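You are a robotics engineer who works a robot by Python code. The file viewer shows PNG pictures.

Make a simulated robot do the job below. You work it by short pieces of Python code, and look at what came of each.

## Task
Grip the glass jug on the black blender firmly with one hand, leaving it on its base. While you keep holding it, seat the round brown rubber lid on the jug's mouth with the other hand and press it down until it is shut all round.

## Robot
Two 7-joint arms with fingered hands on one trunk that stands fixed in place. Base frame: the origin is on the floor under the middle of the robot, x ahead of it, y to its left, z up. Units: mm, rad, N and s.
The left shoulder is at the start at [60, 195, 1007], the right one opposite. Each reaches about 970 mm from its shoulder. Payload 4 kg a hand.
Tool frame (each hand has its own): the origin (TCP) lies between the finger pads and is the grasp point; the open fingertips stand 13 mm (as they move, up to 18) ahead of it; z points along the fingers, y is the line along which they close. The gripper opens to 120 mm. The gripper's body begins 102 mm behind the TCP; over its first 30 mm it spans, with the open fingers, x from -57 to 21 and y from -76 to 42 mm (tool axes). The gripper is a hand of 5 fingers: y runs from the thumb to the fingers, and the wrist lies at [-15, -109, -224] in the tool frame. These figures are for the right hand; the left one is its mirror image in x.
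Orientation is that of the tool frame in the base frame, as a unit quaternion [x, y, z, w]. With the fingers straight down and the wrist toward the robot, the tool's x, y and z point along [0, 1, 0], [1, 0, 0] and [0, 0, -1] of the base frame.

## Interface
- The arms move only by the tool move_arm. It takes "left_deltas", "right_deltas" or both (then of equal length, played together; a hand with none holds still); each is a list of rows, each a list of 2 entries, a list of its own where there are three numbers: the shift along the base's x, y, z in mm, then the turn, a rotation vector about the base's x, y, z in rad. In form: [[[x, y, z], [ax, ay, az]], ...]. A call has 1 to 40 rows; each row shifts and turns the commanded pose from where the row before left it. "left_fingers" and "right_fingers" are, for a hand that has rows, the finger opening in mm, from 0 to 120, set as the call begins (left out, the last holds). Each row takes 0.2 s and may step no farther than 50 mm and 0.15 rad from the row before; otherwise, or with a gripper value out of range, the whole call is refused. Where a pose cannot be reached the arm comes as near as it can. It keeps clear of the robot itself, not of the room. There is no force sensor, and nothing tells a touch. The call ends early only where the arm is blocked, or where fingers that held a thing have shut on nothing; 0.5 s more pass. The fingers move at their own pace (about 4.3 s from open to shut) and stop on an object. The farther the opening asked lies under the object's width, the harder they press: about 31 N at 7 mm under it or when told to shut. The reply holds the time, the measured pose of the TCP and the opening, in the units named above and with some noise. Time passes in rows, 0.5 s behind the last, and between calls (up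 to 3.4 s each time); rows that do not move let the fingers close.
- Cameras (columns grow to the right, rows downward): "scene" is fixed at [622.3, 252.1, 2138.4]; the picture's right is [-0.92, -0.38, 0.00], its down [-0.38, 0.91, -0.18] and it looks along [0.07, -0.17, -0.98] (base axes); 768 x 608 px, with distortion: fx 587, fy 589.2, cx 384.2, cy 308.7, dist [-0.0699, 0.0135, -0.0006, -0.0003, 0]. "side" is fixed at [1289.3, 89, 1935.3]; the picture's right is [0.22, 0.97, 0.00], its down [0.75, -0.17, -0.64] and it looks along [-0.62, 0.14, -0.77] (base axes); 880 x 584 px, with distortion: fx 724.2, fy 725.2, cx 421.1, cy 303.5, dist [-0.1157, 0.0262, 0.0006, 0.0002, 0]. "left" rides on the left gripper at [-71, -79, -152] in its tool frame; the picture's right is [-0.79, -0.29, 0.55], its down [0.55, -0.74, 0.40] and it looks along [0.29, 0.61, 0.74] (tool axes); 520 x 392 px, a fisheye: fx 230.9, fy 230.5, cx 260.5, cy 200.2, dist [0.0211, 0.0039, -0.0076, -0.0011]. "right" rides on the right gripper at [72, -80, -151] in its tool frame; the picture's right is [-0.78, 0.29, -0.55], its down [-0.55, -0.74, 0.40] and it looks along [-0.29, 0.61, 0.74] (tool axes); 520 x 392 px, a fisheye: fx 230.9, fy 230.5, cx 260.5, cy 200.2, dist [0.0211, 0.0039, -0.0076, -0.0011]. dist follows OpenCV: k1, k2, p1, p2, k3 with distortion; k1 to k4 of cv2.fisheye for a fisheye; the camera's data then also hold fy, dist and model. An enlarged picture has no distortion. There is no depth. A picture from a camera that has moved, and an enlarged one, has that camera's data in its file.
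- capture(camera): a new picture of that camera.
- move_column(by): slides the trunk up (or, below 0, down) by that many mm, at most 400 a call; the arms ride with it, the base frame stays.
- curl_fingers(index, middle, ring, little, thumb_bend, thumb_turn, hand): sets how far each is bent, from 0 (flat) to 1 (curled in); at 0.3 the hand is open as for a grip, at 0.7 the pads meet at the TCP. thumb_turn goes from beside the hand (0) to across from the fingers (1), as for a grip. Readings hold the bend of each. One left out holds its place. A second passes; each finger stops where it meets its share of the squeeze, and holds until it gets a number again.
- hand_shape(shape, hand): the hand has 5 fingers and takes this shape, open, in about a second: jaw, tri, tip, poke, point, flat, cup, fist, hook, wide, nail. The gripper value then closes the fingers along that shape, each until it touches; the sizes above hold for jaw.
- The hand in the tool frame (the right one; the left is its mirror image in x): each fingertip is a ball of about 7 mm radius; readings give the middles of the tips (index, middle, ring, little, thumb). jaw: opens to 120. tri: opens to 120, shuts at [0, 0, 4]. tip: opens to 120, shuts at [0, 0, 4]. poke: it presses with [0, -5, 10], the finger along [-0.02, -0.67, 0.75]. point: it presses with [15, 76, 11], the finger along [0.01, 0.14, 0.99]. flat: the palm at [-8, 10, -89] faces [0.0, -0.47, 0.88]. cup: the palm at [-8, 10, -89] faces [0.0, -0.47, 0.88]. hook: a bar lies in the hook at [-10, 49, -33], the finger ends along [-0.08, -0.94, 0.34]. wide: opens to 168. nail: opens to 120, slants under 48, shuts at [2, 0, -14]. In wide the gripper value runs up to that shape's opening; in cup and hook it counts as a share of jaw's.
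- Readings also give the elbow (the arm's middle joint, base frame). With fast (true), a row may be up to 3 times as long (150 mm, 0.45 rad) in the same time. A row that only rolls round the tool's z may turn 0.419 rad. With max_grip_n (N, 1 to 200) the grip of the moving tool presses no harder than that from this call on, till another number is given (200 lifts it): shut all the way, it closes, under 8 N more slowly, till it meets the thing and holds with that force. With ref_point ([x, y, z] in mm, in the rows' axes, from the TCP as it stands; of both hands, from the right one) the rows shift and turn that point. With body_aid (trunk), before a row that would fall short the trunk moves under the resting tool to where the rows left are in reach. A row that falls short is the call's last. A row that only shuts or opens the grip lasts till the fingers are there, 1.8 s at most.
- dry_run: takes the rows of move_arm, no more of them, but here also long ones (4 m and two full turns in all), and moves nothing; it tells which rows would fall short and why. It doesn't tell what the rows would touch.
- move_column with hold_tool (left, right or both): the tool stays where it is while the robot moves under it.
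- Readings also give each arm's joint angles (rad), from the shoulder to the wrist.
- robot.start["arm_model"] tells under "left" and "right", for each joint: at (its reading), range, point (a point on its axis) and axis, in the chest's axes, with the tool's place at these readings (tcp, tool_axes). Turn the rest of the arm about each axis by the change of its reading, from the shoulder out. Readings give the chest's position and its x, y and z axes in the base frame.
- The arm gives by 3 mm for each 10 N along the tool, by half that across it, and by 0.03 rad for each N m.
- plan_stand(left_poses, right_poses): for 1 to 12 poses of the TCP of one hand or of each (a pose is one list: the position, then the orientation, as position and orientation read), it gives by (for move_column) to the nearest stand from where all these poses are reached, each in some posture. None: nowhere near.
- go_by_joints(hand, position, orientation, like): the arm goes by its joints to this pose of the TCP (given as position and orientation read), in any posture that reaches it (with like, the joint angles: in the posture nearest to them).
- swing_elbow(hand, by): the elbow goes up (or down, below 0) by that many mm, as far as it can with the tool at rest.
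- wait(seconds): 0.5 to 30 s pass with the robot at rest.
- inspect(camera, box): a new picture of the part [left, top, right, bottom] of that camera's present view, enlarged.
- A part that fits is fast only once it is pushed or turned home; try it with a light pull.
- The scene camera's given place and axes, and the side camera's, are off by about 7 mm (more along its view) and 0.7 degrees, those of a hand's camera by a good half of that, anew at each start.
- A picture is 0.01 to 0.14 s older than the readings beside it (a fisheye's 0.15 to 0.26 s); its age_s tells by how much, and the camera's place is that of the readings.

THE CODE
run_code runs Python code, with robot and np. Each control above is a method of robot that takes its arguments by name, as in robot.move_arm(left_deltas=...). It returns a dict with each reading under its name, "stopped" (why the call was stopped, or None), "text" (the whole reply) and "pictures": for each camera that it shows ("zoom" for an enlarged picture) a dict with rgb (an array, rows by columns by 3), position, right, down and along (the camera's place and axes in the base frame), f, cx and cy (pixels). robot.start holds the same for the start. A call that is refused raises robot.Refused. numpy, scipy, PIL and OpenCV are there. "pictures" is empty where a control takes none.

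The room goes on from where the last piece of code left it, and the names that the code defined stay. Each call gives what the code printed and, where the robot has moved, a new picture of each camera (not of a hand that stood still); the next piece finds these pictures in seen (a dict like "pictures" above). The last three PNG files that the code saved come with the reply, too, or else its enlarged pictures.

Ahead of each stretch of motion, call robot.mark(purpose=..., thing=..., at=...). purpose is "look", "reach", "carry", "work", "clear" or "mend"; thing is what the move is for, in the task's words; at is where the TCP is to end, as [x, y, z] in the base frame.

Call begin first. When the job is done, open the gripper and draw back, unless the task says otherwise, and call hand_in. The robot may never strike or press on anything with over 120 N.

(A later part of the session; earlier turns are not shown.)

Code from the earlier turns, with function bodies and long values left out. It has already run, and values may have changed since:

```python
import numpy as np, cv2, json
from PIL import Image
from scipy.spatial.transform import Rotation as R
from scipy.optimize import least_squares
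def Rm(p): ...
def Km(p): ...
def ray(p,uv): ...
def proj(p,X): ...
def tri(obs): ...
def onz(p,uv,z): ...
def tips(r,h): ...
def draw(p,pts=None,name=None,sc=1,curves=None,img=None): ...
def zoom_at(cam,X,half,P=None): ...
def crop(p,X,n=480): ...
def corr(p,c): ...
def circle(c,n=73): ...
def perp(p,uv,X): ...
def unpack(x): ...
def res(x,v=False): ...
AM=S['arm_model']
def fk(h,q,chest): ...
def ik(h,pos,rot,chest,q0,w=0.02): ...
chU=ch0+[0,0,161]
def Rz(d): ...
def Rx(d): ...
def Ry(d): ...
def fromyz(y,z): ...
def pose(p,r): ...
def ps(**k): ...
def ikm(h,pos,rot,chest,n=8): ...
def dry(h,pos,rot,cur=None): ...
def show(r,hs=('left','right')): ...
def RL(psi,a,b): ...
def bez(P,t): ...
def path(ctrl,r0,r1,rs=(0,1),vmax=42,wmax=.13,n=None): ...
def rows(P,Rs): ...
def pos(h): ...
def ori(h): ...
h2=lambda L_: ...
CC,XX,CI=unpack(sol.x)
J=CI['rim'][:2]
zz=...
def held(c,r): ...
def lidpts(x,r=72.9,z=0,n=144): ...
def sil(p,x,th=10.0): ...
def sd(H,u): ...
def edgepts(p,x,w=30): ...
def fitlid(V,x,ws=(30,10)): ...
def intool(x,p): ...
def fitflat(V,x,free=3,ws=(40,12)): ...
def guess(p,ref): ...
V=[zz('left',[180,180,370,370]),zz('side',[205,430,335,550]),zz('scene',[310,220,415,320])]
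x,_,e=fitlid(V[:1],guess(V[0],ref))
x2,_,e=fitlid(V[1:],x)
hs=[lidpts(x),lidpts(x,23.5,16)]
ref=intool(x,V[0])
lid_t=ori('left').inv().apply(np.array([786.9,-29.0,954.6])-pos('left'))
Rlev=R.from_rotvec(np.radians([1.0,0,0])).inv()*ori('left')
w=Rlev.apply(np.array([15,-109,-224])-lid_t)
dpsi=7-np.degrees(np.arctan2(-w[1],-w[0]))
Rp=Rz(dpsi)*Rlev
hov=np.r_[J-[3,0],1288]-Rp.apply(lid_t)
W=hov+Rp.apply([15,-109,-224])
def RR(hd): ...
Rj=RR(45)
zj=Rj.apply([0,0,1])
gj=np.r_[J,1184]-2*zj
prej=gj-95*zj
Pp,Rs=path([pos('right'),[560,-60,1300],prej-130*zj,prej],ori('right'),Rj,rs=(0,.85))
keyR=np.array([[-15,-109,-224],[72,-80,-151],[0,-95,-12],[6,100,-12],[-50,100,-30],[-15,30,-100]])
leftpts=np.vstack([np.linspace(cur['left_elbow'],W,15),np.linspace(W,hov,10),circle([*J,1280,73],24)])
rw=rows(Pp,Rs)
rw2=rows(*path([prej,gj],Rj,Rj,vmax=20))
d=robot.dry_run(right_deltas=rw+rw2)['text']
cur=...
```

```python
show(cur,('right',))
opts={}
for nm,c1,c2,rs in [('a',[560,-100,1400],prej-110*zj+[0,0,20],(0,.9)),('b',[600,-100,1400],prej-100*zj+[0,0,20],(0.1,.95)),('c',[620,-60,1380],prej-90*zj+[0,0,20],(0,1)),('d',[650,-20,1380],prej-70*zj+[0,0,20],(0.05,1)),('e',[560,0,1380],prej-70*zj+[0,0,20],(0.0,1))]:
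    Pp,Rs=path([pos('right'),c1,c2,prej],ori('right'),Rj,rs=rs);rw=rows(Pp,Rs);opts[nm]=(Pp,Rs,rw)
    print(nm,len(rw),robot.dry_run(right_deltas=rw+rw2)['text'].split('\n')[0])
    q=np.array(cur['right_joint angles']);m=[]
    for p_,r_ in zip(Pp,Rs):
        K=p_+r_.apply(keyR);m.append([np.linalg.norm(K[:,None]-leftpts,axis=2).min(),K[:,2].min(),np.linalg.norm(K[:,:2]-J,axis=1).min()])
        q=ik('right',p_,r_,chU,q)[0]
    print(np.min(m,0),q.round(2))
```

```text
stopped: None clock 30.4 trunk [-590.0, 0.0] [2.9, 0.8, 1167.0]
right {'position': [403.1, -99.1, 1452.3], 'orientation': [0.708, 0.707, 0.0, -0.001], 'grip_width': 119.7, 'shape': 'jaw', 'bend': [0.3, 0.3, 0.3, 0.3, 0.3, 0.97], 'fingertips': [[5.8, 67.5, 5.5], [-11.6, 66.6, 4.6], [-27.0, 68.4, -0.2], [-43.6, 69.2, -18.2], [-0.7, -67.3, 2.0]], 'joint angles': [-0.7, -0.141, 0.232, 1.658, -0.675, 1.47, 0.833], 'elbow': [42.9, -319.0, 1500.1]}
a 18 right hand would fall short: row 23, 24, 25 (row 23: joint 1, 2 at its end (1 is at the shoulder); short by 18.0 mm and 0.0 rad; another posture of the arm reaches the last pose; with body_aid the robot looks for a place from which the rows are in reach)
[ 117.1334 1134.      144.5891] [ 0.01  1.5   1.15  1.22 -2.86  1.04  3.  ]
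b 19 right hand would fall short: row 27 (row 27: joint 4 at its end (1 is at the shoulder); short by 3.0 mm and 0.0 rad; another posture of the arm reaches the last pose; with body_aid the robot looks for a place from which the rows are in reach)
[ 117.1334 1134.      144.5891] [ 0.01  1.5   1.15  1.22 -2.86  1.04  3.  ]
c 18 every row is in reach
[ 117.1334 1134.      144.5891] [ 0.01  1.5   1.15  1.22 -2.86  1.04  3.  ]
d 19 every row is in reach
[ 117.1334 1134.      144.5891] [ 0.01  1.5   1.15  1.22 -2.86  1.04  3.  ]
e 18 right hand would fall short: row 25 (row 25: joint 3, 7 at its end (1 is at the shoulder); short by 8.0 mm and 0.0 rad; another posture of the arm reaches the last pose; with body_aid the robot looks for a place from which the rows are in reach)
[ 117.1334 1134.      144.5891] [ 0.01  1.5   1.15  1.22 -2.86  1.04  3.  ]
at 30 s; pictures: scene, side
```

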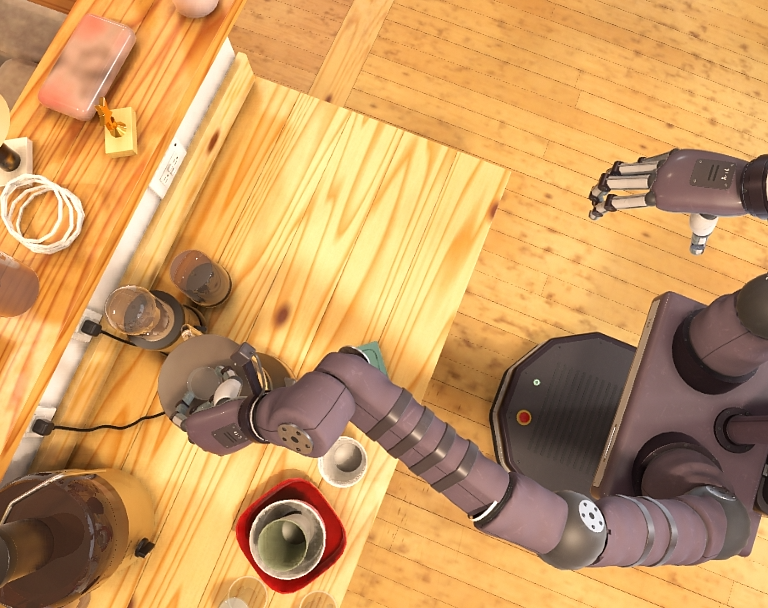

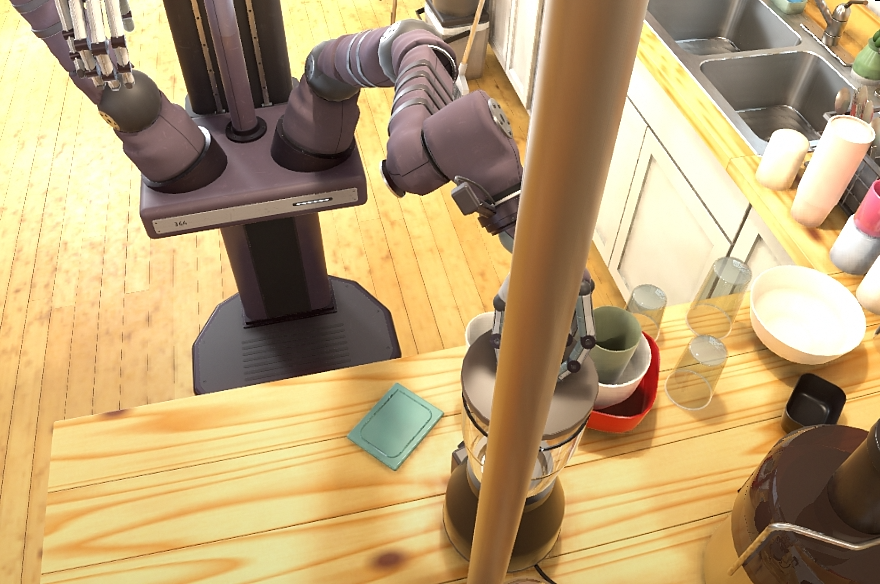

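```python
chU=np.array(cur['chest position'])
q0=np.array(cur['right_joint angles'])
for back in(95,115):
  for seed in([-0.5,1.12,0.16,1.22,0.4,-0.73,0.82],[-0.8,1.1,-0.4,1.22,0.4,-0.73,1.2],[-0.3,1.1,0.5,1.22,0.3,-0.8,0.5]):
    prej=gj-back*zj
    q1,e,er=ik('right',prej,Rj,chU,np.array(seed));q2,e2,_=ik('right',gj,Rj,chU,q1)
    print(back,q1.round(2),round(e,2),fk('right',q1,chU)[2][3].round(),'->',q2.round(2),round(e2,2))
q1=ik('right',prej,Rj,chU,np.array([-0.5,1.12,0.16,1.22,0.4,-0.73,0.82]))[0]
for t in np.linspace(0,1,16):
    p_,M,Pj=fk('right',q0+(q1-q0)*t,chU);K=p_+keyR@M.T
    print(p_.round(),Pj[3].round(),np.linalg.norm(K[:,None]-leftpts,axis=2).min(1).round(),round(K[:,2].min()),round(np.linalg.norm(K[:,:2]-J,axis=1).min()))
```

```text
95 [-0.54  1.14  0.17  1.12  0.68 -0.83  0.58] 0.0 [ 347.  -67. 1336.] -> [-0.47  1.66  1.43  0.23  0.02 -0.57 -0.2 ] 0.01
95 [-0.8   1.19 -0.31  1.09  0.89 -0.67  0.82] 0.0 [ 308.   -7. 1341.] -> [-0.48  1.66  1.43  0.22  0.03 -0.57 -0.2 ] 0.02
95 [-0.34  1.17  0.53  1.15  0.51 -0.92  0.39] 0.0 [ 374. -110. 1313.] -> [-0.47  1.66  1.44  0.24  0.02 -0.58 -0.2 ] 0.01
115 [-0.54  1.08  0.15  1.23  0.65 -0.87  0.64] 0.0 [ 341.  -77. 1352.] -> [-0.47  1.66  1.43  0.23  0.02 -0.57 -0.2 ] 0.01
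115 [-0.83  1.14 -0.35  1.2   0.85 -0.7   0.9 ] 0.0 [ 297.   -8. 1356.] -> [-0.48  1.66  1.43  0.22  0.03 -0.57 -0.2 ] 0.02
115 [-0.32  1.11  0.52  1.26  0.5  -0.96  0.44] 0.0 [ 371. -124. 1327.] -> [-0.47  1.66  1.44  0.24  0.01 -0.58 -0.21] 0.01
[ 402. -100. 1453.] [  46. -318. 1499.] [512. 395. 403. 378. 435. 427.] 1465 546
[ 430.  -42. 1439.] [  69. -300. 1505.] [478. 361. 351. 308. 366. 371.] 1452 480
[ 454.   15. 1427.] [  91. -283. 1509.] [442. 328. 298. 243. 300. 317.] 1438 421
[ 477.   69. 1416.] [ 114. -265. 1510.] [406. 297. 248. 184. 240. 267.] 1425 371
[ 498.  119. 1408.] [ 137. -247. 1509.] [370. 266. 198. 132. 189. 221.] 1413 327
[ 521.  164. 1400.] [ 160. -230. 1506.] [333. 237. 152.  90. 146. 181.] 1402 288
[ 545.  204. 1394.] [ 182. -212. 1500.] [299. 208. 111.  61. 119. 147.] 1391 253
[ 572.  236. 1387.] [ 204. -195. 1492.] [267. 179.  77.  53. 106. 122.] 1379 220
[ 602.  261. 1378.] [ 225. -178. 1482.] [240. 152.  58.  49.  88. 109.] 1365 187
[ 634.  278. 1366.] [ 245. -161. 1469.] [219. 128.  64.  36.  78. 112.] 1347 154
[ 668.  287. 1349.] [ 264. -146. 1454.] [208. 111.  87.  29.  72. 124.] 1325 122
[ 701.  287. 1328.] [ 283. -130. 1437.] [207. 108. 118.  40.  40. 135.] 1297 96
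[ 734.  279. 1300.] [ 299. -116. 1418.] [216. 120. 154.  39.  35. 125.] 1264 84
[ 762.  264. 1267.] [ 315. -102. 1398.] [234. 146. 141.  23.  70. 124.] 1225 95
[ 785.  241. 1228.] [ 329.  -89. 1376.] [259. 180. 123.  69. 121. 146.] 1181 125
[ 801.  212. 1184.] [ 341.  -77. 1352.] [289. 208. 130. 128. 180. 184.] 1134 160
at 30 s; pictures: none, as the robot has not moved
```

```python
prej=gj-95*zj
AX={h:np.array(AM[h]['axis'])/np.linalg.norm(AM[h]['axis'],axis=1)[:,None] for h in AM}
def fkv(h,Q,chest):
    m=AM[h];n=len(Q);Rr=np.tile(np.eye(3),(n,1,1));t=np.zeros((n,3))
    for i in range(7):
        p=np.array(m['point'][i]);Ri=R.from_rotvec(np.outer(Q[:,i]-m['at'][i],AX[h][i])).as_matrix()
        t=t+np.einsum('nij,nj->ni',Rr,p-Ri@p);Rr=Rr@Ri
    return Rr@np.array(m['tcp'])+t+chest,Rr@np.array(m['tool_axes']).T
q1=ik('right',prej,Rj,chU,np.array([-0.3,1.1,0.5,1.22,0.3,-0.8,0.5]))[0]
tt=np.linspace(0,1,30);want=bez([pos('right'),[580,-70,1340],prej-110*zj+[0,0,10],prej],tt)
def QQ(v,t=tt):return bez([q0,*v.reshape(-1,7),q1],t)
def cost(v):
    Q=QQ(v);p,M=fkv('right',Q,chU);Rr=R.from_matrix(M)
    return np.r_[(np.diff(Q,axis=0)*[2,1,2,1,2,1,2]).ravel()*200,(p-want).ravel()*.6,(Rr[1:]*Rr[:-1].inv()).as_rotvec().ravel()*300]
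s=least_squares(cost,np.linspace(q0,q1,6)[1:-1].ravel())
N=20;v=np.minimum(1,np.minimum((np.arange(N)+.7)/3,(N-np.arange(N)-.4)/4));k=np.r_[0,np.cumsum(v)]/v.sum()
Q=QQ(s.x,k);Pp,M=fkv('right',Q,chU);Pp=Pp+np.outer(1-k,pos('right')-Pp[0]);Rs=list(R.from_matrix(M))
rw=rows(Pp,Rs);q=q0
for i,(p_,r_) in enumerate(zip(Pp,Rs)):
    K=p_+r_.apply(keyR);q=ik('right',p_,r_,chU,q,w=.2)[0]
    print(p_.round(),Q[i].round(2),q.round(2),round(np.linalg.norm(K[:,None]-leftpts,axis=2).min()),round(K[:,2].min()),round(np.linalg.norm(K[:,:2]-J,axis=1).min()))
print(np.linalg.norm(np.array(rw),axis=2).max(0))
rw2=rows(*path([prej,gj],Rj,Rj,vmax=20))
print(robot.dry_run(right_deltas=rw+rw2)['text'])
ax=Rj.apply([0,.602,.798])
for sg in(1,-1):print(sg,robot.dry_run(right_deltas=rw+[[[0,0,0],(sg*ax*.25).tolist()]]*14)['text'].split('\n')[0])
```

```text
[ 403.  -99. 1452.] [-0.7  -0.14  0.23  1.66 -0.68  1.47  0.83] [-0.7  -0.14  0.23  1.66 -0.68  1.47  0.83] 377 1464 544
[ 411.  -97. 1448.] [-0.68 -0.14  0.23  1.66 -0.66  1.44  0.83] [-0.69 -0.13  0.22  1.66 -0.66  1.43  0.83] 373 1459 537
[ 429.  -92. 1436.] [-0.65 -0.13  0.21  1.67 -0.62  1.36  0.82] [-0.67 -0.12  0.18  1.67 -0.63  1.35  0.82] 366 1448 521
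[ 457.  -83. 1417.] [-0.59 -0.1   0.19  1.69 -0.56  1.23  0.8 ] [-0.64 -0.1   0.14  1.69 -0.57  1.23  0.81] 354 1429 495
[ 488.  -69. 1397.] [-0.53 -0.06  0.17  1.7  -0.49  1.09  0.78] [-0.61 -0.06  0.09  1.7  -0.5   1.09  0.79] 342 1409 465
[ 518.  -54. 1375.] [-0.48 -0.02  0.16  1.71 -0.42  0.94  0.76] [-0.58 -0.01  0.06  1.71 -0.42  0.94  0.76] 329 1386 435
[ 548.  -36. 1354.] [-0.43  0.04  0.15  1.72 -0.34  0.8   0.74] [-0.54  0.04  0.03  1.72 -0.34  0.8   0.73] 318 1361 404
[ 576.  -15. 1333.] [-0.39  0.1   0.15  1.73 -0.27  0.65  0.72] [-0.5   0.1   0.02  1.72 -0.24  0.65  0.7 ] 308 1335 373
[ 604.    6. 1313.] [-0.35  0.17  0.15  1.73 -0.19  0.51  0.69] [-0.46  0.17  0.03  1.72 -0.14  0.51  0.66] 274 1311 342
[ 630.   30. 1293.] [-0.32  0.25  0.16  1.73 -0.11  0.36  0.67] [-0.4   0.25  0.07  1.72 -0.05  0.36  0.61] 242 1288 312
[ 656.   54. 1274.] [-0.3   0.33  0.18  1.72 -0.04  0.21  0.64] [-0.34  0.33  0.13  1.71  0.03  0.22  0.58] 212 1265 283
[ 681.   78. 1257.] [-0.28  0.42  0.2   1.7   0.04  0.06  0.61] [-0.29  0.42  0.19  1.7   0.07  0.06  0.58] 184 1244 256
[ 705.  103. 1240.] [-0.27  0.52  0.23  1.67  0.12 -0.09  0.58] [-0.27  0.52  0.23  1.67  0.1  -0.09  0.6 ] 160 1224 232
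[ 728.  127. 1226.] [-0.26  0.62  0.27  1.63  0.19 -0.24  0.56] [-0.29  0.62  0.23  1.64  0.15 -0.25  0.61] 140 1206 210
[ 749.  151. 1213.] [-0.26  0.72  0.31  1.57  0.26 -0.38  0.53] [-0.32  0.72  0.23  1.58  0.21 -0.39  0.62] 126 1189 191
[ 769.  174. 1202.] [-0.27  0.83  0.35  1.5   0.33 -0.53  0.49] [-0.36  0.82  0.22  1.5   0.29 -0.52  0.62] 117 1173 175
[ 787.  194. 1194.] [-0.28  0.94  0.4   1.41  0.4  -0.66  0.46] [-0.41  0.93  0.22  1.4   0.39 -0.64  0.61] 113 1158 162
[ 801.  210. 1188.] [-0.3   1.04  0.45  1.31  0.45 -0.78  0.43] [-0.44  1.02  0.23  1.3   0.5  -0.74  0.59] 113 1147 154
[ 809.  220. 1185.] [-0.32  1.11  0.49  1.22  0.48 -0.86  0.41] [-0.47  1.08  0.24  1.21  0.57 -0.8   0.56] 115 1140 150
[ 814.  225. 1184.] [-0.33  1.15  0.52  1.17  0.5  -0.91  0.4 ] [-0.48  1.12  0.25  1.15  0.62 -0.84  0.54] 117 1135 147
[ 816.  227. 1184.] [-0.34  1.17  0.53  1.15  0.51 -0.92  0.39] [-0.49  1.14  0.26  1.13  0.63 -0.85  0.54] 117 1134 145
[40.7149  0.1316]
every row is in reach
right fingertips at the last pose, as now bent (base frame): [[932.0, 249.0, 1191.0], [932.0, 249.0, 1174.0], [929.0, 245.0, 1157.0], [917.0, 232.0, 1142.0], [835.0, 342.0, 1185.0]]
1 every row is in reach
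-1 every row is in reach
at 30 s; pictures: scene, side
```

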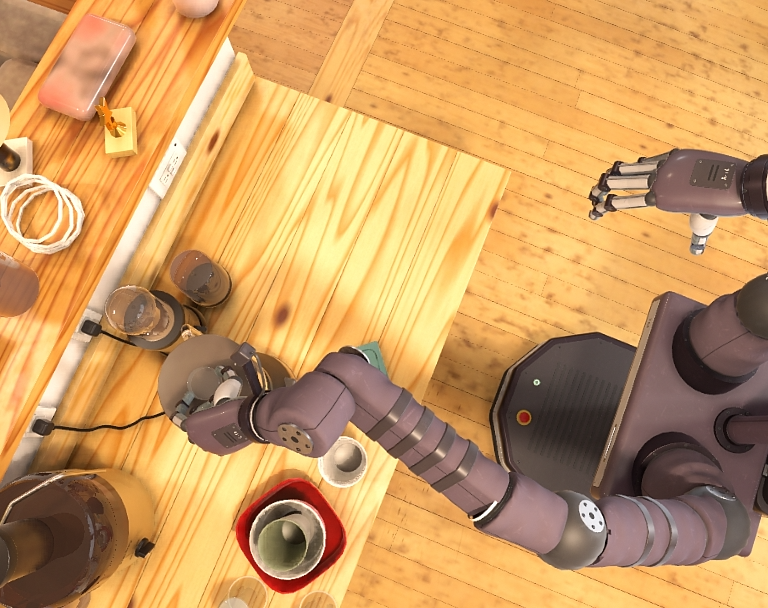

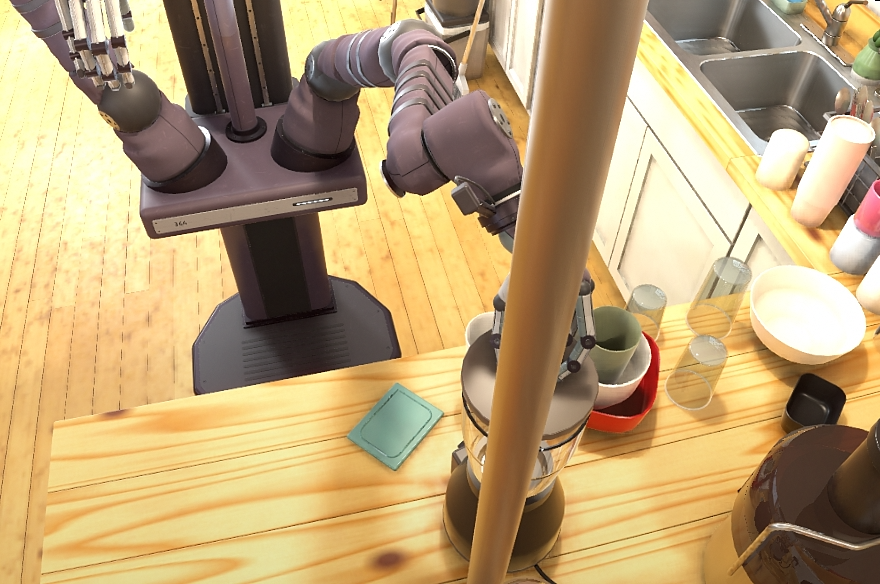

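```python
robot.mark(purpose='reach',thing='glass jug',at=gj.tolist())
cur=robot.hand_shape(shape='wide',hand='right')
cur=robot.move_arm(right_deltas=rw);show(cur);print(prej,Rj.as_quat(),tips(cur,'right'))
```

```text
stopped: None clock 36.7 trunk [-590.0, 0.0] [3.5, 1.2, 1168.1]
left {'position': [879.4, 296.8, 1300.7], 'orientation': [0.241, 0.918, -0.073, 0.308], 'grip_width': 40.4, 'shape': 'tip', 'bend': [0.57, 1.0, 1.0, 1.0, 0.56, 1.0], 'fingertips': [[0.1, 26.8, 4.7], [8.7, -5.4, -70.3], [23.9, -6.5, -79.1], [39.2, -5.4, -83.9], [-0.4, -29.1, 3.9]], 'joint angles': [0.152, 0.843, 0.661, 0.805, -1.414, 1.028, 1.688], 'elbow': [343.4, 284.1, 1360.0]}
right {'position': [812.4, 227.2, 1184.2], 'orientation': [0.655, 0.272, 0.652, -0.268], 'grip_width': 168.0, 'shape': 'wide', 'bend': [0.17, 0.19, 0.17, 0.08, 0.0, 0.98], 'fingertips': [[6.5, 91.2, -12.5], [-10.9, 90.5, -13.5], [-27.7, 91.4, -17.2], [-45.8, 88.1, -31.5], [-0.1, -89.4, -14.8]], 'joint angles': [-0.471, 1.126, 0.284, 1.148, 0.625, -0.866, 0.518], 'elbow': [352.5, -82.1, 1334.0]}
[ 815.5265  226.5807 1184.    ] [ 0.6533  0.2706  0.6533 -0.2706] [[ 867.9291  153.8189 1191.1049]
 [ 866.696   153.4898 1173.7089]
 [ 864.6807  150.1257 1156.9351]
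 [ 852.1898  142.2462 1138.9106]
 [ 738.8141  280.0812 1183.8674]]
at 37 s; pictures: scene, right, side
```

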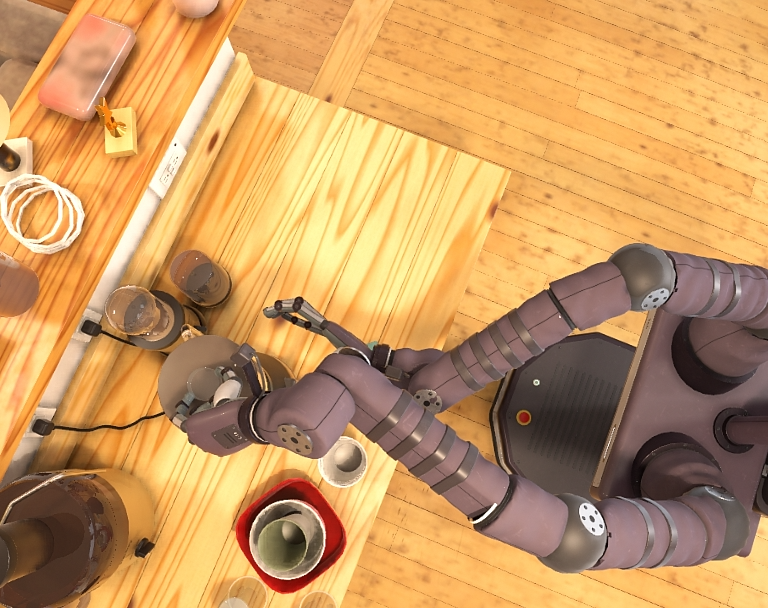

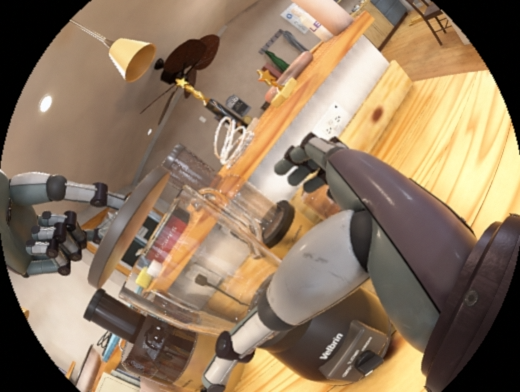

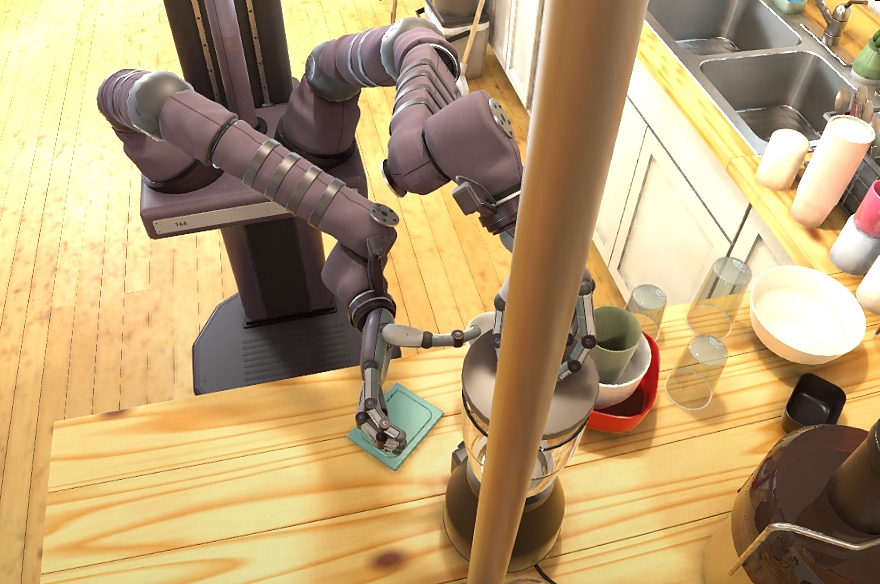

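```python
def upright(ps_,target,f,W=1100,H=800):
    o=np.array(ps_[0]['position']);a=np.array(target,float)-o;dz=a[2]/np.hypot(a[0],a[1]);a[2]=0;a/=np.linalg.norm(a)
    dn=np.array([0,0,-1.]);rt=np.cross(dn,a)
    q=dict(position=o,right=rt,down=dn,along=a,f=f,cx=W/2,cy=H/2+dz*f)
    uu,vv=np.meshgrid(np.arange(W),np.arange(H));D=((uu-q['cx'])/f)[...,None]*rt+((vv-q['cy'])/f)[...,None]*dn+a
    out=np.zeros((H,W,3),np.uint8)
    for p in ps_:
        if p.get('model'):u=proj(p,o+D.reshape(-1,3)*100).reshape(H,W,2)
        else:
            c=D@Rm(p).T;u=np.dstack([c[...,0]/c[...,2]*p['f']+p['cx'],c[...,1]/c[...,2]*p['f']+p['cy']])
        u=u.astype(np.float32);h,w=p['rgb'].shape[:2]
        m=(u[...,0]>1)&(u[...,0]<w-2)&(u[...,1]>1)&(u[...,1]<h-2)
        out[m]=cv2.remap(p['rgb'],u[...,0],u[...,1],cv2.INTER_CUBIC)[m]
    q['rgb']=out;return q
RV1=[zz('right',[70,140,310,380]),zz('right',[110,150,220,260]),zz('right',[75,220,185,330])]
U1=upright(RV1,[*J,1220],1000)
cs=[circle([*J,1254.8,70]),circle([*J,1170,66])]
draw(U1,tips(cur,'left')[[0,4]],'a.png',curves=cs)
sv=zz('side',[330,280,530,480]);sh=pos('right')-gj
draw(sv,tips(cur,'right'),'b.png',curves=[circle([*J,1188,67.5])+sh,np.array([np.r_[J+r_*np.array([np.cos(-.62),np.sin(-.62)]),1185] for r_ in(98,112)])+sh]);
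```

```text
at 37 s; pictures: a.png, b.png
```

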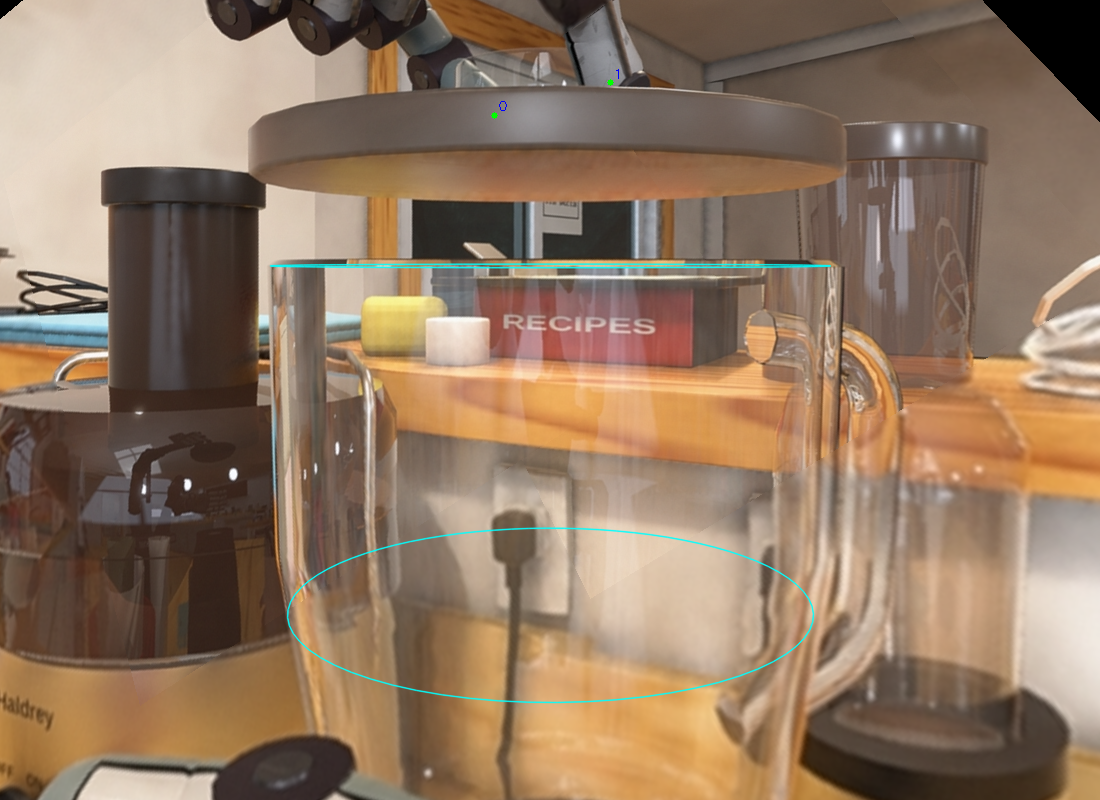

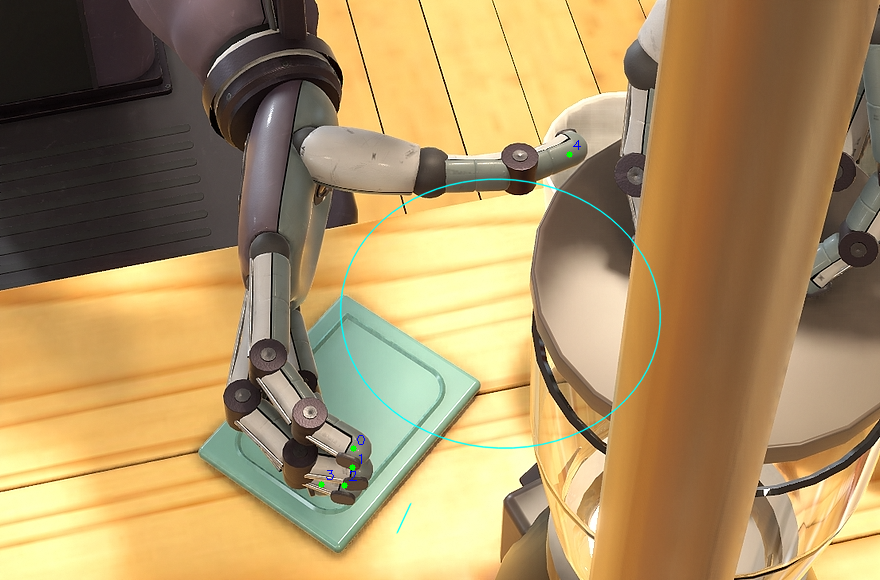

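```python
def tool(h,X):return ori(h).inv().apply(np.array(X)-pos(h))
for nm,uv,z in[('t cmc',(305,148),1190),('t mcp',(430,172),1187),('t ip top',(519,156),1194),('t ip edge',(519,169),1194),('t tip',(569,150),1184),('t link inner',(475,191),1185),('thenar inner',(370,193),1186),('i mcp',(270,250),1194),('i pip top',(267,355),1200),('i dip top',(309,413),1199),('i tip',(353,449),1191),('palm',(322,250),1165)]:
    print(nm,tool('right',onz(sv,uv,z)[0]).round(1))
def sil2(U,u0,u1,v,r=None):
    d0,d1=ray(U,(u0,v))[0],ray(U,(u1,v))[0];a0,a1=np.arctan2(d0[1],d0[0]),np.arctan2(d1[1],d1[0]);D=np.linalg.norm(J-U['position'][:2]);aj=np.arctan2(*(J-U['position'][:2])[::-1])
    return dict(r=round(D*np.sin(abs(a0-a1)/2),1),left_off=round(D*((a0+a1)/2-aj),1),z=round(U['position'][2]+d0[2]/np.hypot(d0[0],d0[1])*D*np.cos(abs(a0-a1)/2),1))
print(U1['position'],U1['along'])
print('rim',sil2(U1,271,844,266),'mid',sil2(U1,276,836,545),'low',sil2(U1,308,806,710),'lid',sil2(U1,248,847,150))
```

```text
t cmc [   5.2  -25.3 -114.5]
t mcp [  2.6 -45.6 -61.2]
t ip top [  9.9 -69.6 -29.6]
t ip edge [  9.9 -63.4 -26. ]
t tip [  0.  -91.4 -15.8]
t link inner [  0.7 -48.5 -39.4]
thenar inner [  1.4 -22.2 -77.9]
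i mcp [  9.1  30.9 -94.4]
i pip top [ 15.1  77.8 -63. ]
i dip top [ 14.3  90.7 -33.6]
i tip [  6.4  91.2 -12.3]
palm [-19.7   2.7 -87.5]
[ 656.8718  169.8731 1253.2014] [0.8757 0.4828 0.    ]
rim {'r': np.float64(71.5), 'left_off': np.float64(-1.8), 'z': np.float64(1254.7)} mid {'r': np.float64(70.0), 'left_off': np.float64(-1.4), 'z': np.float64(1187.4)} low {'r': np.float64(62.7), 'left_off': np.float64(-1.7), 'z': np.float64(1146.0)} lid {'r': np.float64(74.5), 'left_off': np.float64(0.6), 'z': np.float64(1282.2)}
at 37 s; pictures: none, as the robot has not moved
```

```python
Jr=np.array([884.9,293.8]);Rj=RR(44.5)
gj=np.r_[Jr,1155]-Rj.apply([0,10,0]);print(gj,np.linalg.norm(gj+Rj.apply([-15,-109,-224])-[62,-195,1168]))
rw=rows(*path([pos('right'),gj-50*Rj.apply([0,0,1]),gj],ori('right'),Rj,vmax=20))
d=robot.dry_run(right_deltas=rw)['text'];print(len(rw),d)
if d.startswith('every'):
    robot.mark(purpose='reach',thing='glass jug',at=gj.tolist())
    cur=robot.move_arm(right_deltas=rw);show(cur);print(tips(cur,'right'))
    RV=[zz('right',[70,100,350,380]),zz('right',[110,110,220,220]),zz('right',[60,190,170,320]),zz('right',[220,110,330,220])]
    U=upright(RV,[*J,1200],620)
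    draw(U,tips(cur,'right'),'a.png',curves=cs)
    draw(zz('side',[400,320,630,550]),tips(cur,'right'),'b.png',curves=cs);
```

```text
[ 877.8909  300.9325 1155.    ] 714.4788734411022
9 every row is in reach
right fingertips at the last pose, as now bent (base frame): [[933.0, 226.0, 1161.0], [933.0, 226.0, 1144.0], [931.0, 222.0, 1127.0], [918.0, 215.0, 1109.0], [805.0, 353.0, 1156.0]]
stopped: None clock 41.2 trunk [-590.0, 0.0] [3.5, 1.6, 1165.6]
left {'position': [879.5, 296.9, 1300.8], 'orientation': [0.241, 0.918, -0.073, 0.308], 'grip_width': 40.4, 'shape': 'tip', 'bend': [0.57, 1.0, 1.0, 1.0, 0.56, 1.0], 'fingertips': [[0.1, 26.8, 4.7], [8.7, -5.4, -70.3], [23.9, -6.5, -79.1], [39.2, -5.4, -83.9], [-0.4, -29.1, 3.9]], 'joint angles': [0.147, 0.845, 0.663, 0.794, -1.414, 1.033, 1.681], 'elbow': [341.4, 285.6, 1357.6]}
right {'position': [879.5, 300.8, 1156.0], 'orientation': [0.654, 0.268, 0.654, -0.27], 'grip_width': 168.0, 'shape': 'wide', 'bend': [0.17, 0.19, 0.17, 0.04, 0.0, 0.98], 'fingertips': [[6.5, 91.2, -12.5], [-10.9, 90.5, -13.5], [-27.7, 91.4, -17.2], [-45.9, 91.5, -36.3], [-0.1, -89.4, -14.8]], 'joint angles': [-0.401, 1.738, 1.696, 0.374, -0.255, -0.646, -0.216], 'elbow': [368.0, -15.5, 1175.7]}
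[[ 934.7923  227.1816 1162.248 ]
 [ 933.5704  227.0209 1144.8488]
 [ 931.5564  223.8221 1128.0425]
 [ 918.0347  210.3599 1109.8218]
 [ 806.0817  353.9145 1156.1179]]
at 41 s; pictures: scene, right, side, a.png, b.png
```

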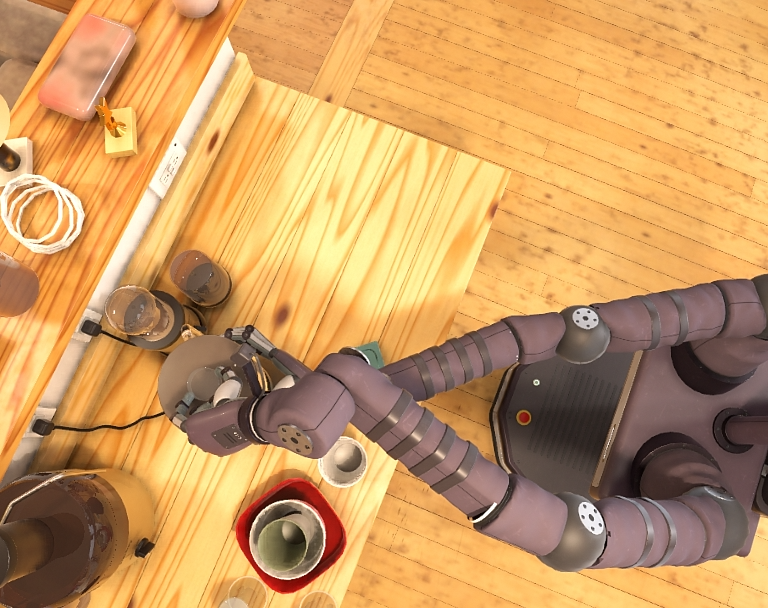

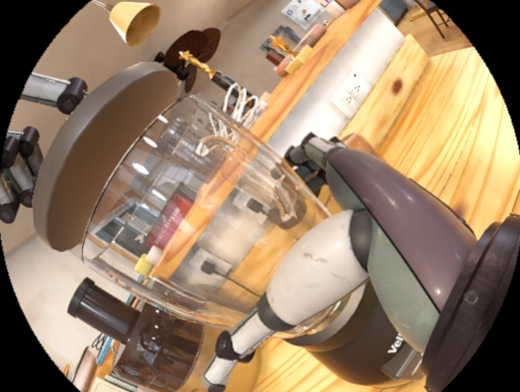

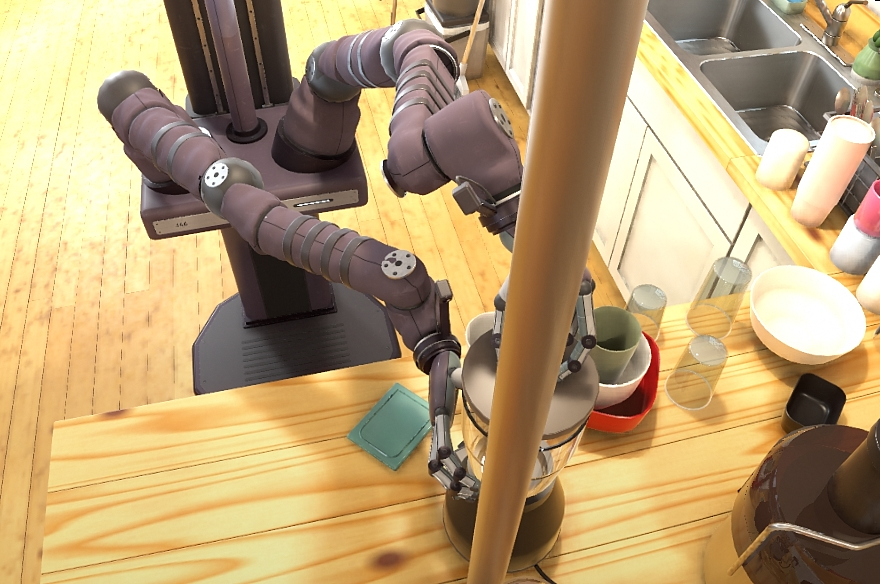

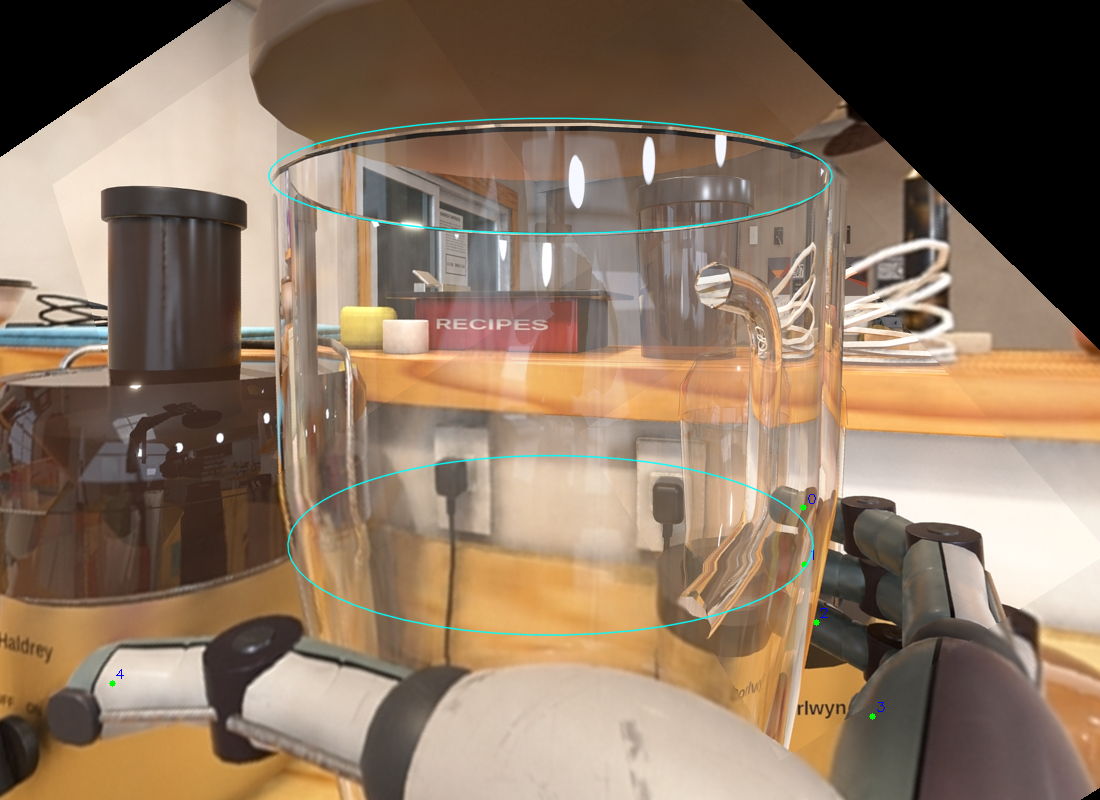

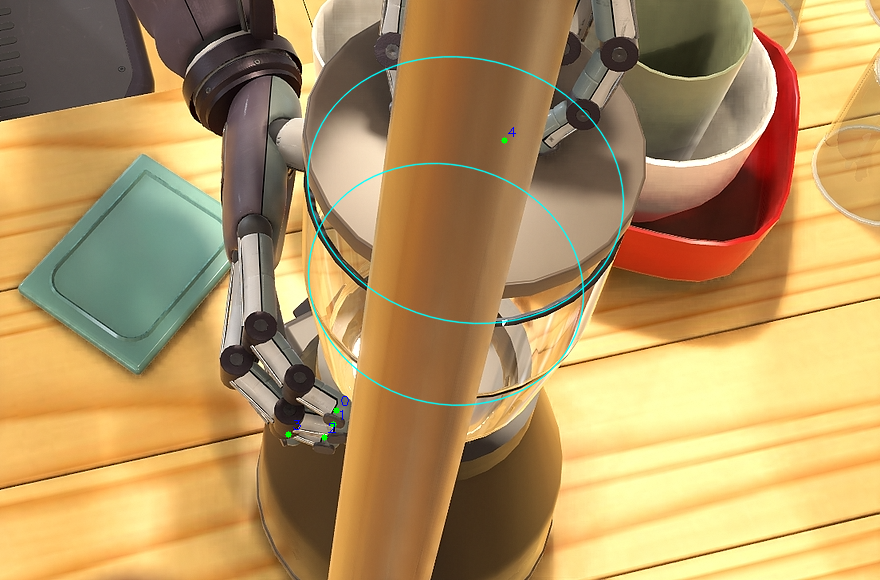

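```python
sv0=zz('side',[400,320,630,550])
cur=robot.move_arm(right_deltas=[[[0,0,0],[0,0,0]]]*7,right_fingers=0);show(cur);tr_=tips(cur,'right');print(tr_,np.linalg.norm(tr_[:,:2]-Jr,axis=1),np.degrees(np.arctan2(*(tr_[:,:2]-Jr).T[::-1])))
def rview():
    return [corr(robot.capture(camera='right')['pictures']['right'],CC['right']),zz('right',[110,100,350,380])]
U=upright(rview(),[*J,1215],520)
draw(U,tr_,'a.png',curves=cs)
draw(zz('side',[400,320,630,550]),tr_,'b.png',curves=cs);
```

```text
stopped: None clock 44.8 trunk [-590.0, 0.0] [3.3, 1.5, 1165.6]
left {'position': [879.5, 296.9, 1300.7], 'orientation': [0.241, 0.918, -0.073, 0.308], 'grip_width': 41.1, 'shape': 'tip', 'bend': [0.57, 1.0, 1.0, 1.0, 0.55, 1.0], 'fingertips': [[0.1, 26.8, 4.7], [8.7, -5.4, -70.3], [23.9, -6.5, -79.1], [39.2, -5.4, -83.9], [-2.0, -28.9, 2.5]], 'joint angles': [0.147, 0.845, 0.663, 0.792, -1.414, 1.033, 1.681], 'elbow': [345.5, 287.9, 1354.5]}
right {'position': [879.4, 301.3, 1155.8], 'orientation': [0.653, 0.269, 0.655, -0.268], 'grip_width': 119.3, 'shape': 'wide', 'bend': [0.26, 0.28, 0.29, 0.3, 0.36, 0.97], 'fingertips': [[5.4, 75.4, -1.1], [-11.3, 73.3, 1.4], [-27.5, 69.7, -1.1], [-42.4, 69.2, -18.0], [-0.6, -64.6, 2.1]], 'joint angles': [-0.415, 1.738, 1.705, 0.349, -0.267, -0.637, -0.209], 'elbow': [365.7, -10.2, 1174.1]}
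[[ 931.581   246.8797 1161.3774]
 [ 931.9369  250.1267 1144.6776]
 [ 927.6796  250.9277 1128.4639]
 [ 915.3506  239.4049 1113.5277]
 [ 835.5041  348.7397 1155.0504]] [66.1863 64.1859 60.5651 62.3383 73.8804] [-45.1465 -42.8764 -45.062  -60.7597 131.9585]
at 45 s; pictures: scene, right, side, a.png, b.png
```

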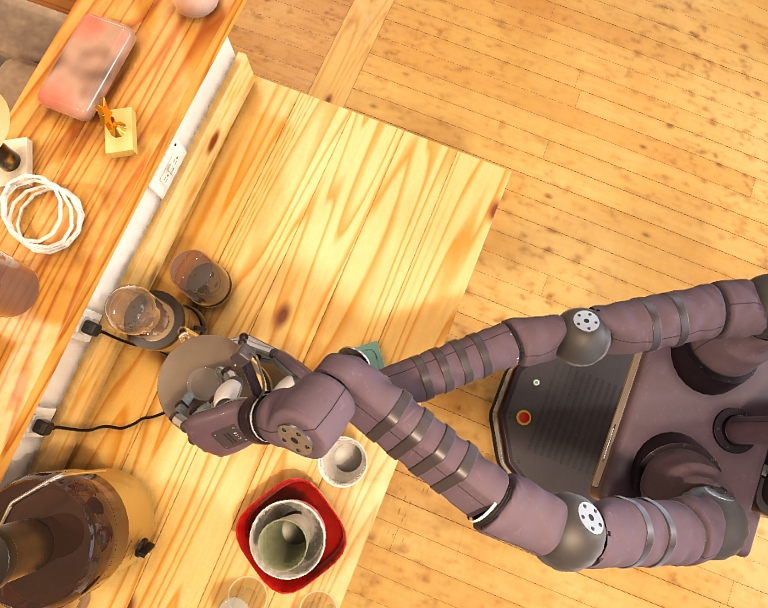

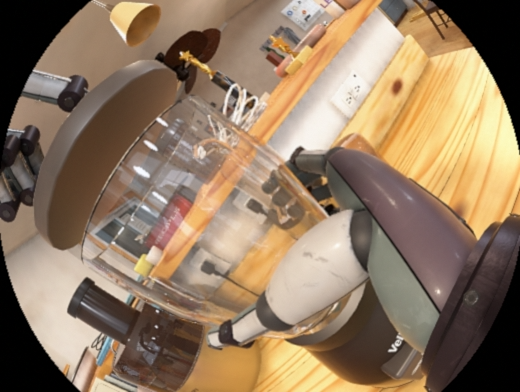

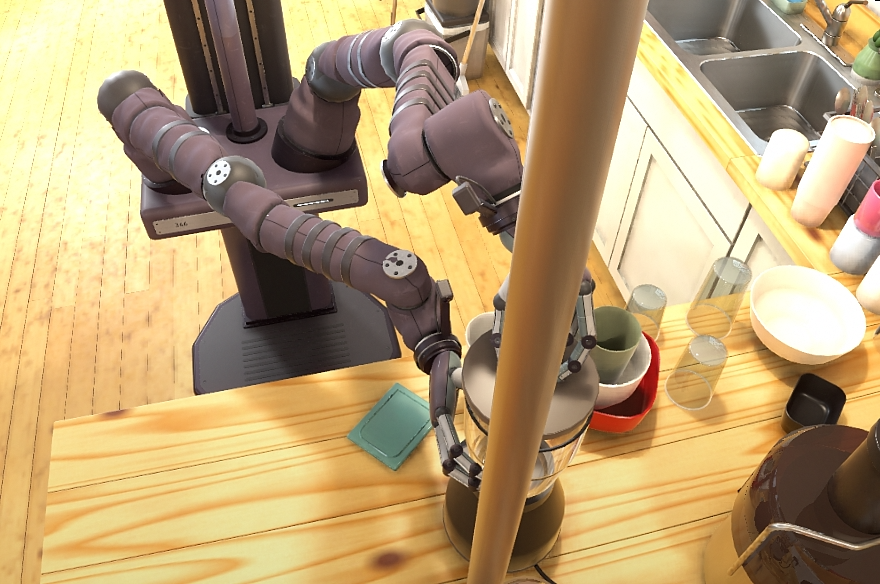

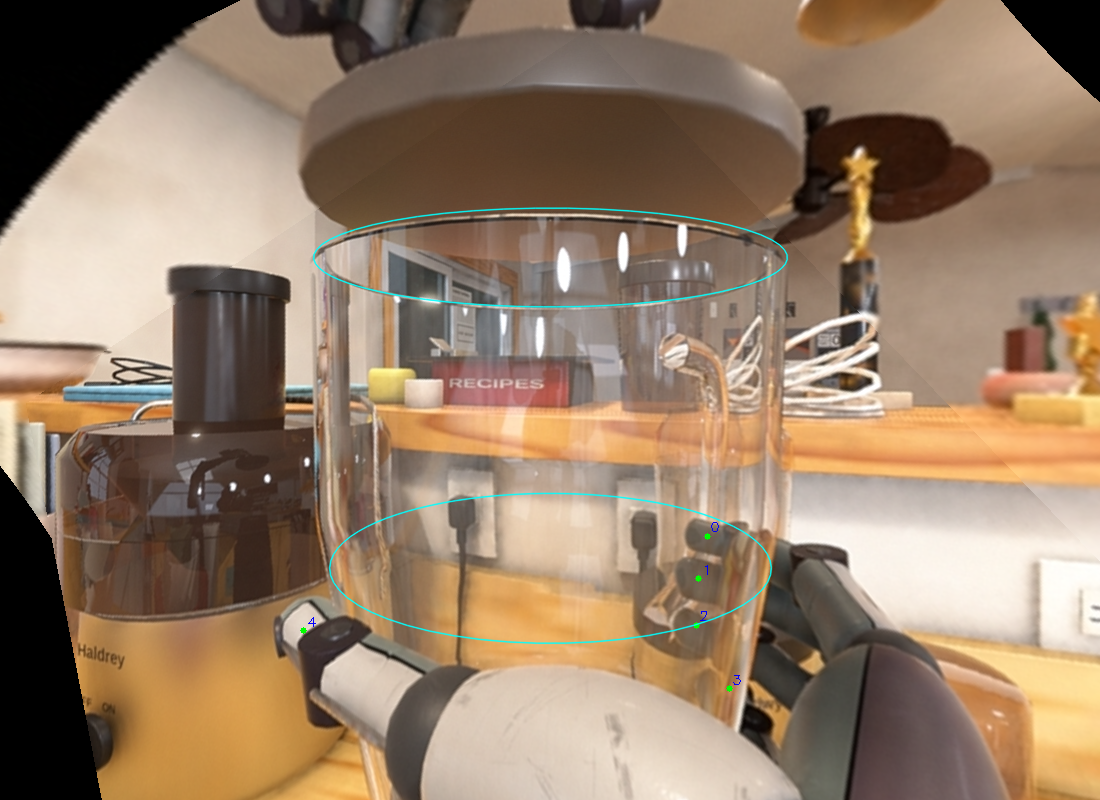

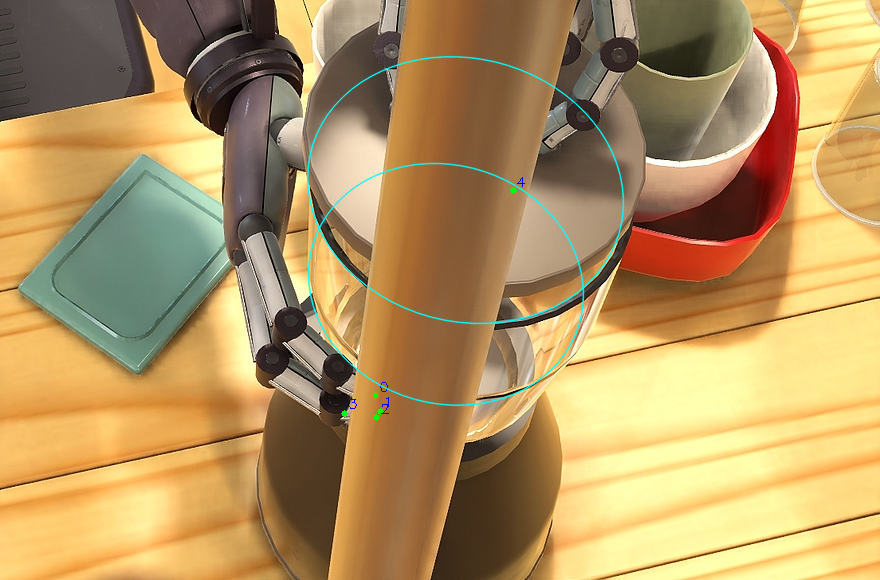

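```python
sv1=zz('side',[400,320,630,550])
Image.fromarray(cv2.resize(np.hstack([sv0['rgb'][130:560,240:680],sv1['rgb'][130:560,240:680]]),None,fx=2,fy=2,interpolation=cv2.INTER_CUBIC)).save('b.png')
def rview():
    return [corr(robot.capture(camera='right')['pictures']['right'],CC['right']),zz('right',[110,100,350,380])]+[zz('right',b) for b in([25,190,125,290],[40,120,140,220],[80,70,170,170],[125,50,215,140])]
RVs=rview();U=upright(RVs,[*J,1265],1100,W=1300,H=800)
Image.fromarray(U['rgb']).save('a.png');print(U['position'],U['along'],U['cy'])
sc=zz('scene',[145,320,285,445]);sd_=zz('side',[445,325,615,480])
Image.fromarray(np.hstack([sc['rgb'][:580],sd_['rgb']])).save('c.png')
```

```text
[ 722.9191  244.8574 1222.7557] [0.9546 0.2979 0.    ] 675.1811759498669
at 45 s; pictures: b.png, a.png, c.png
```

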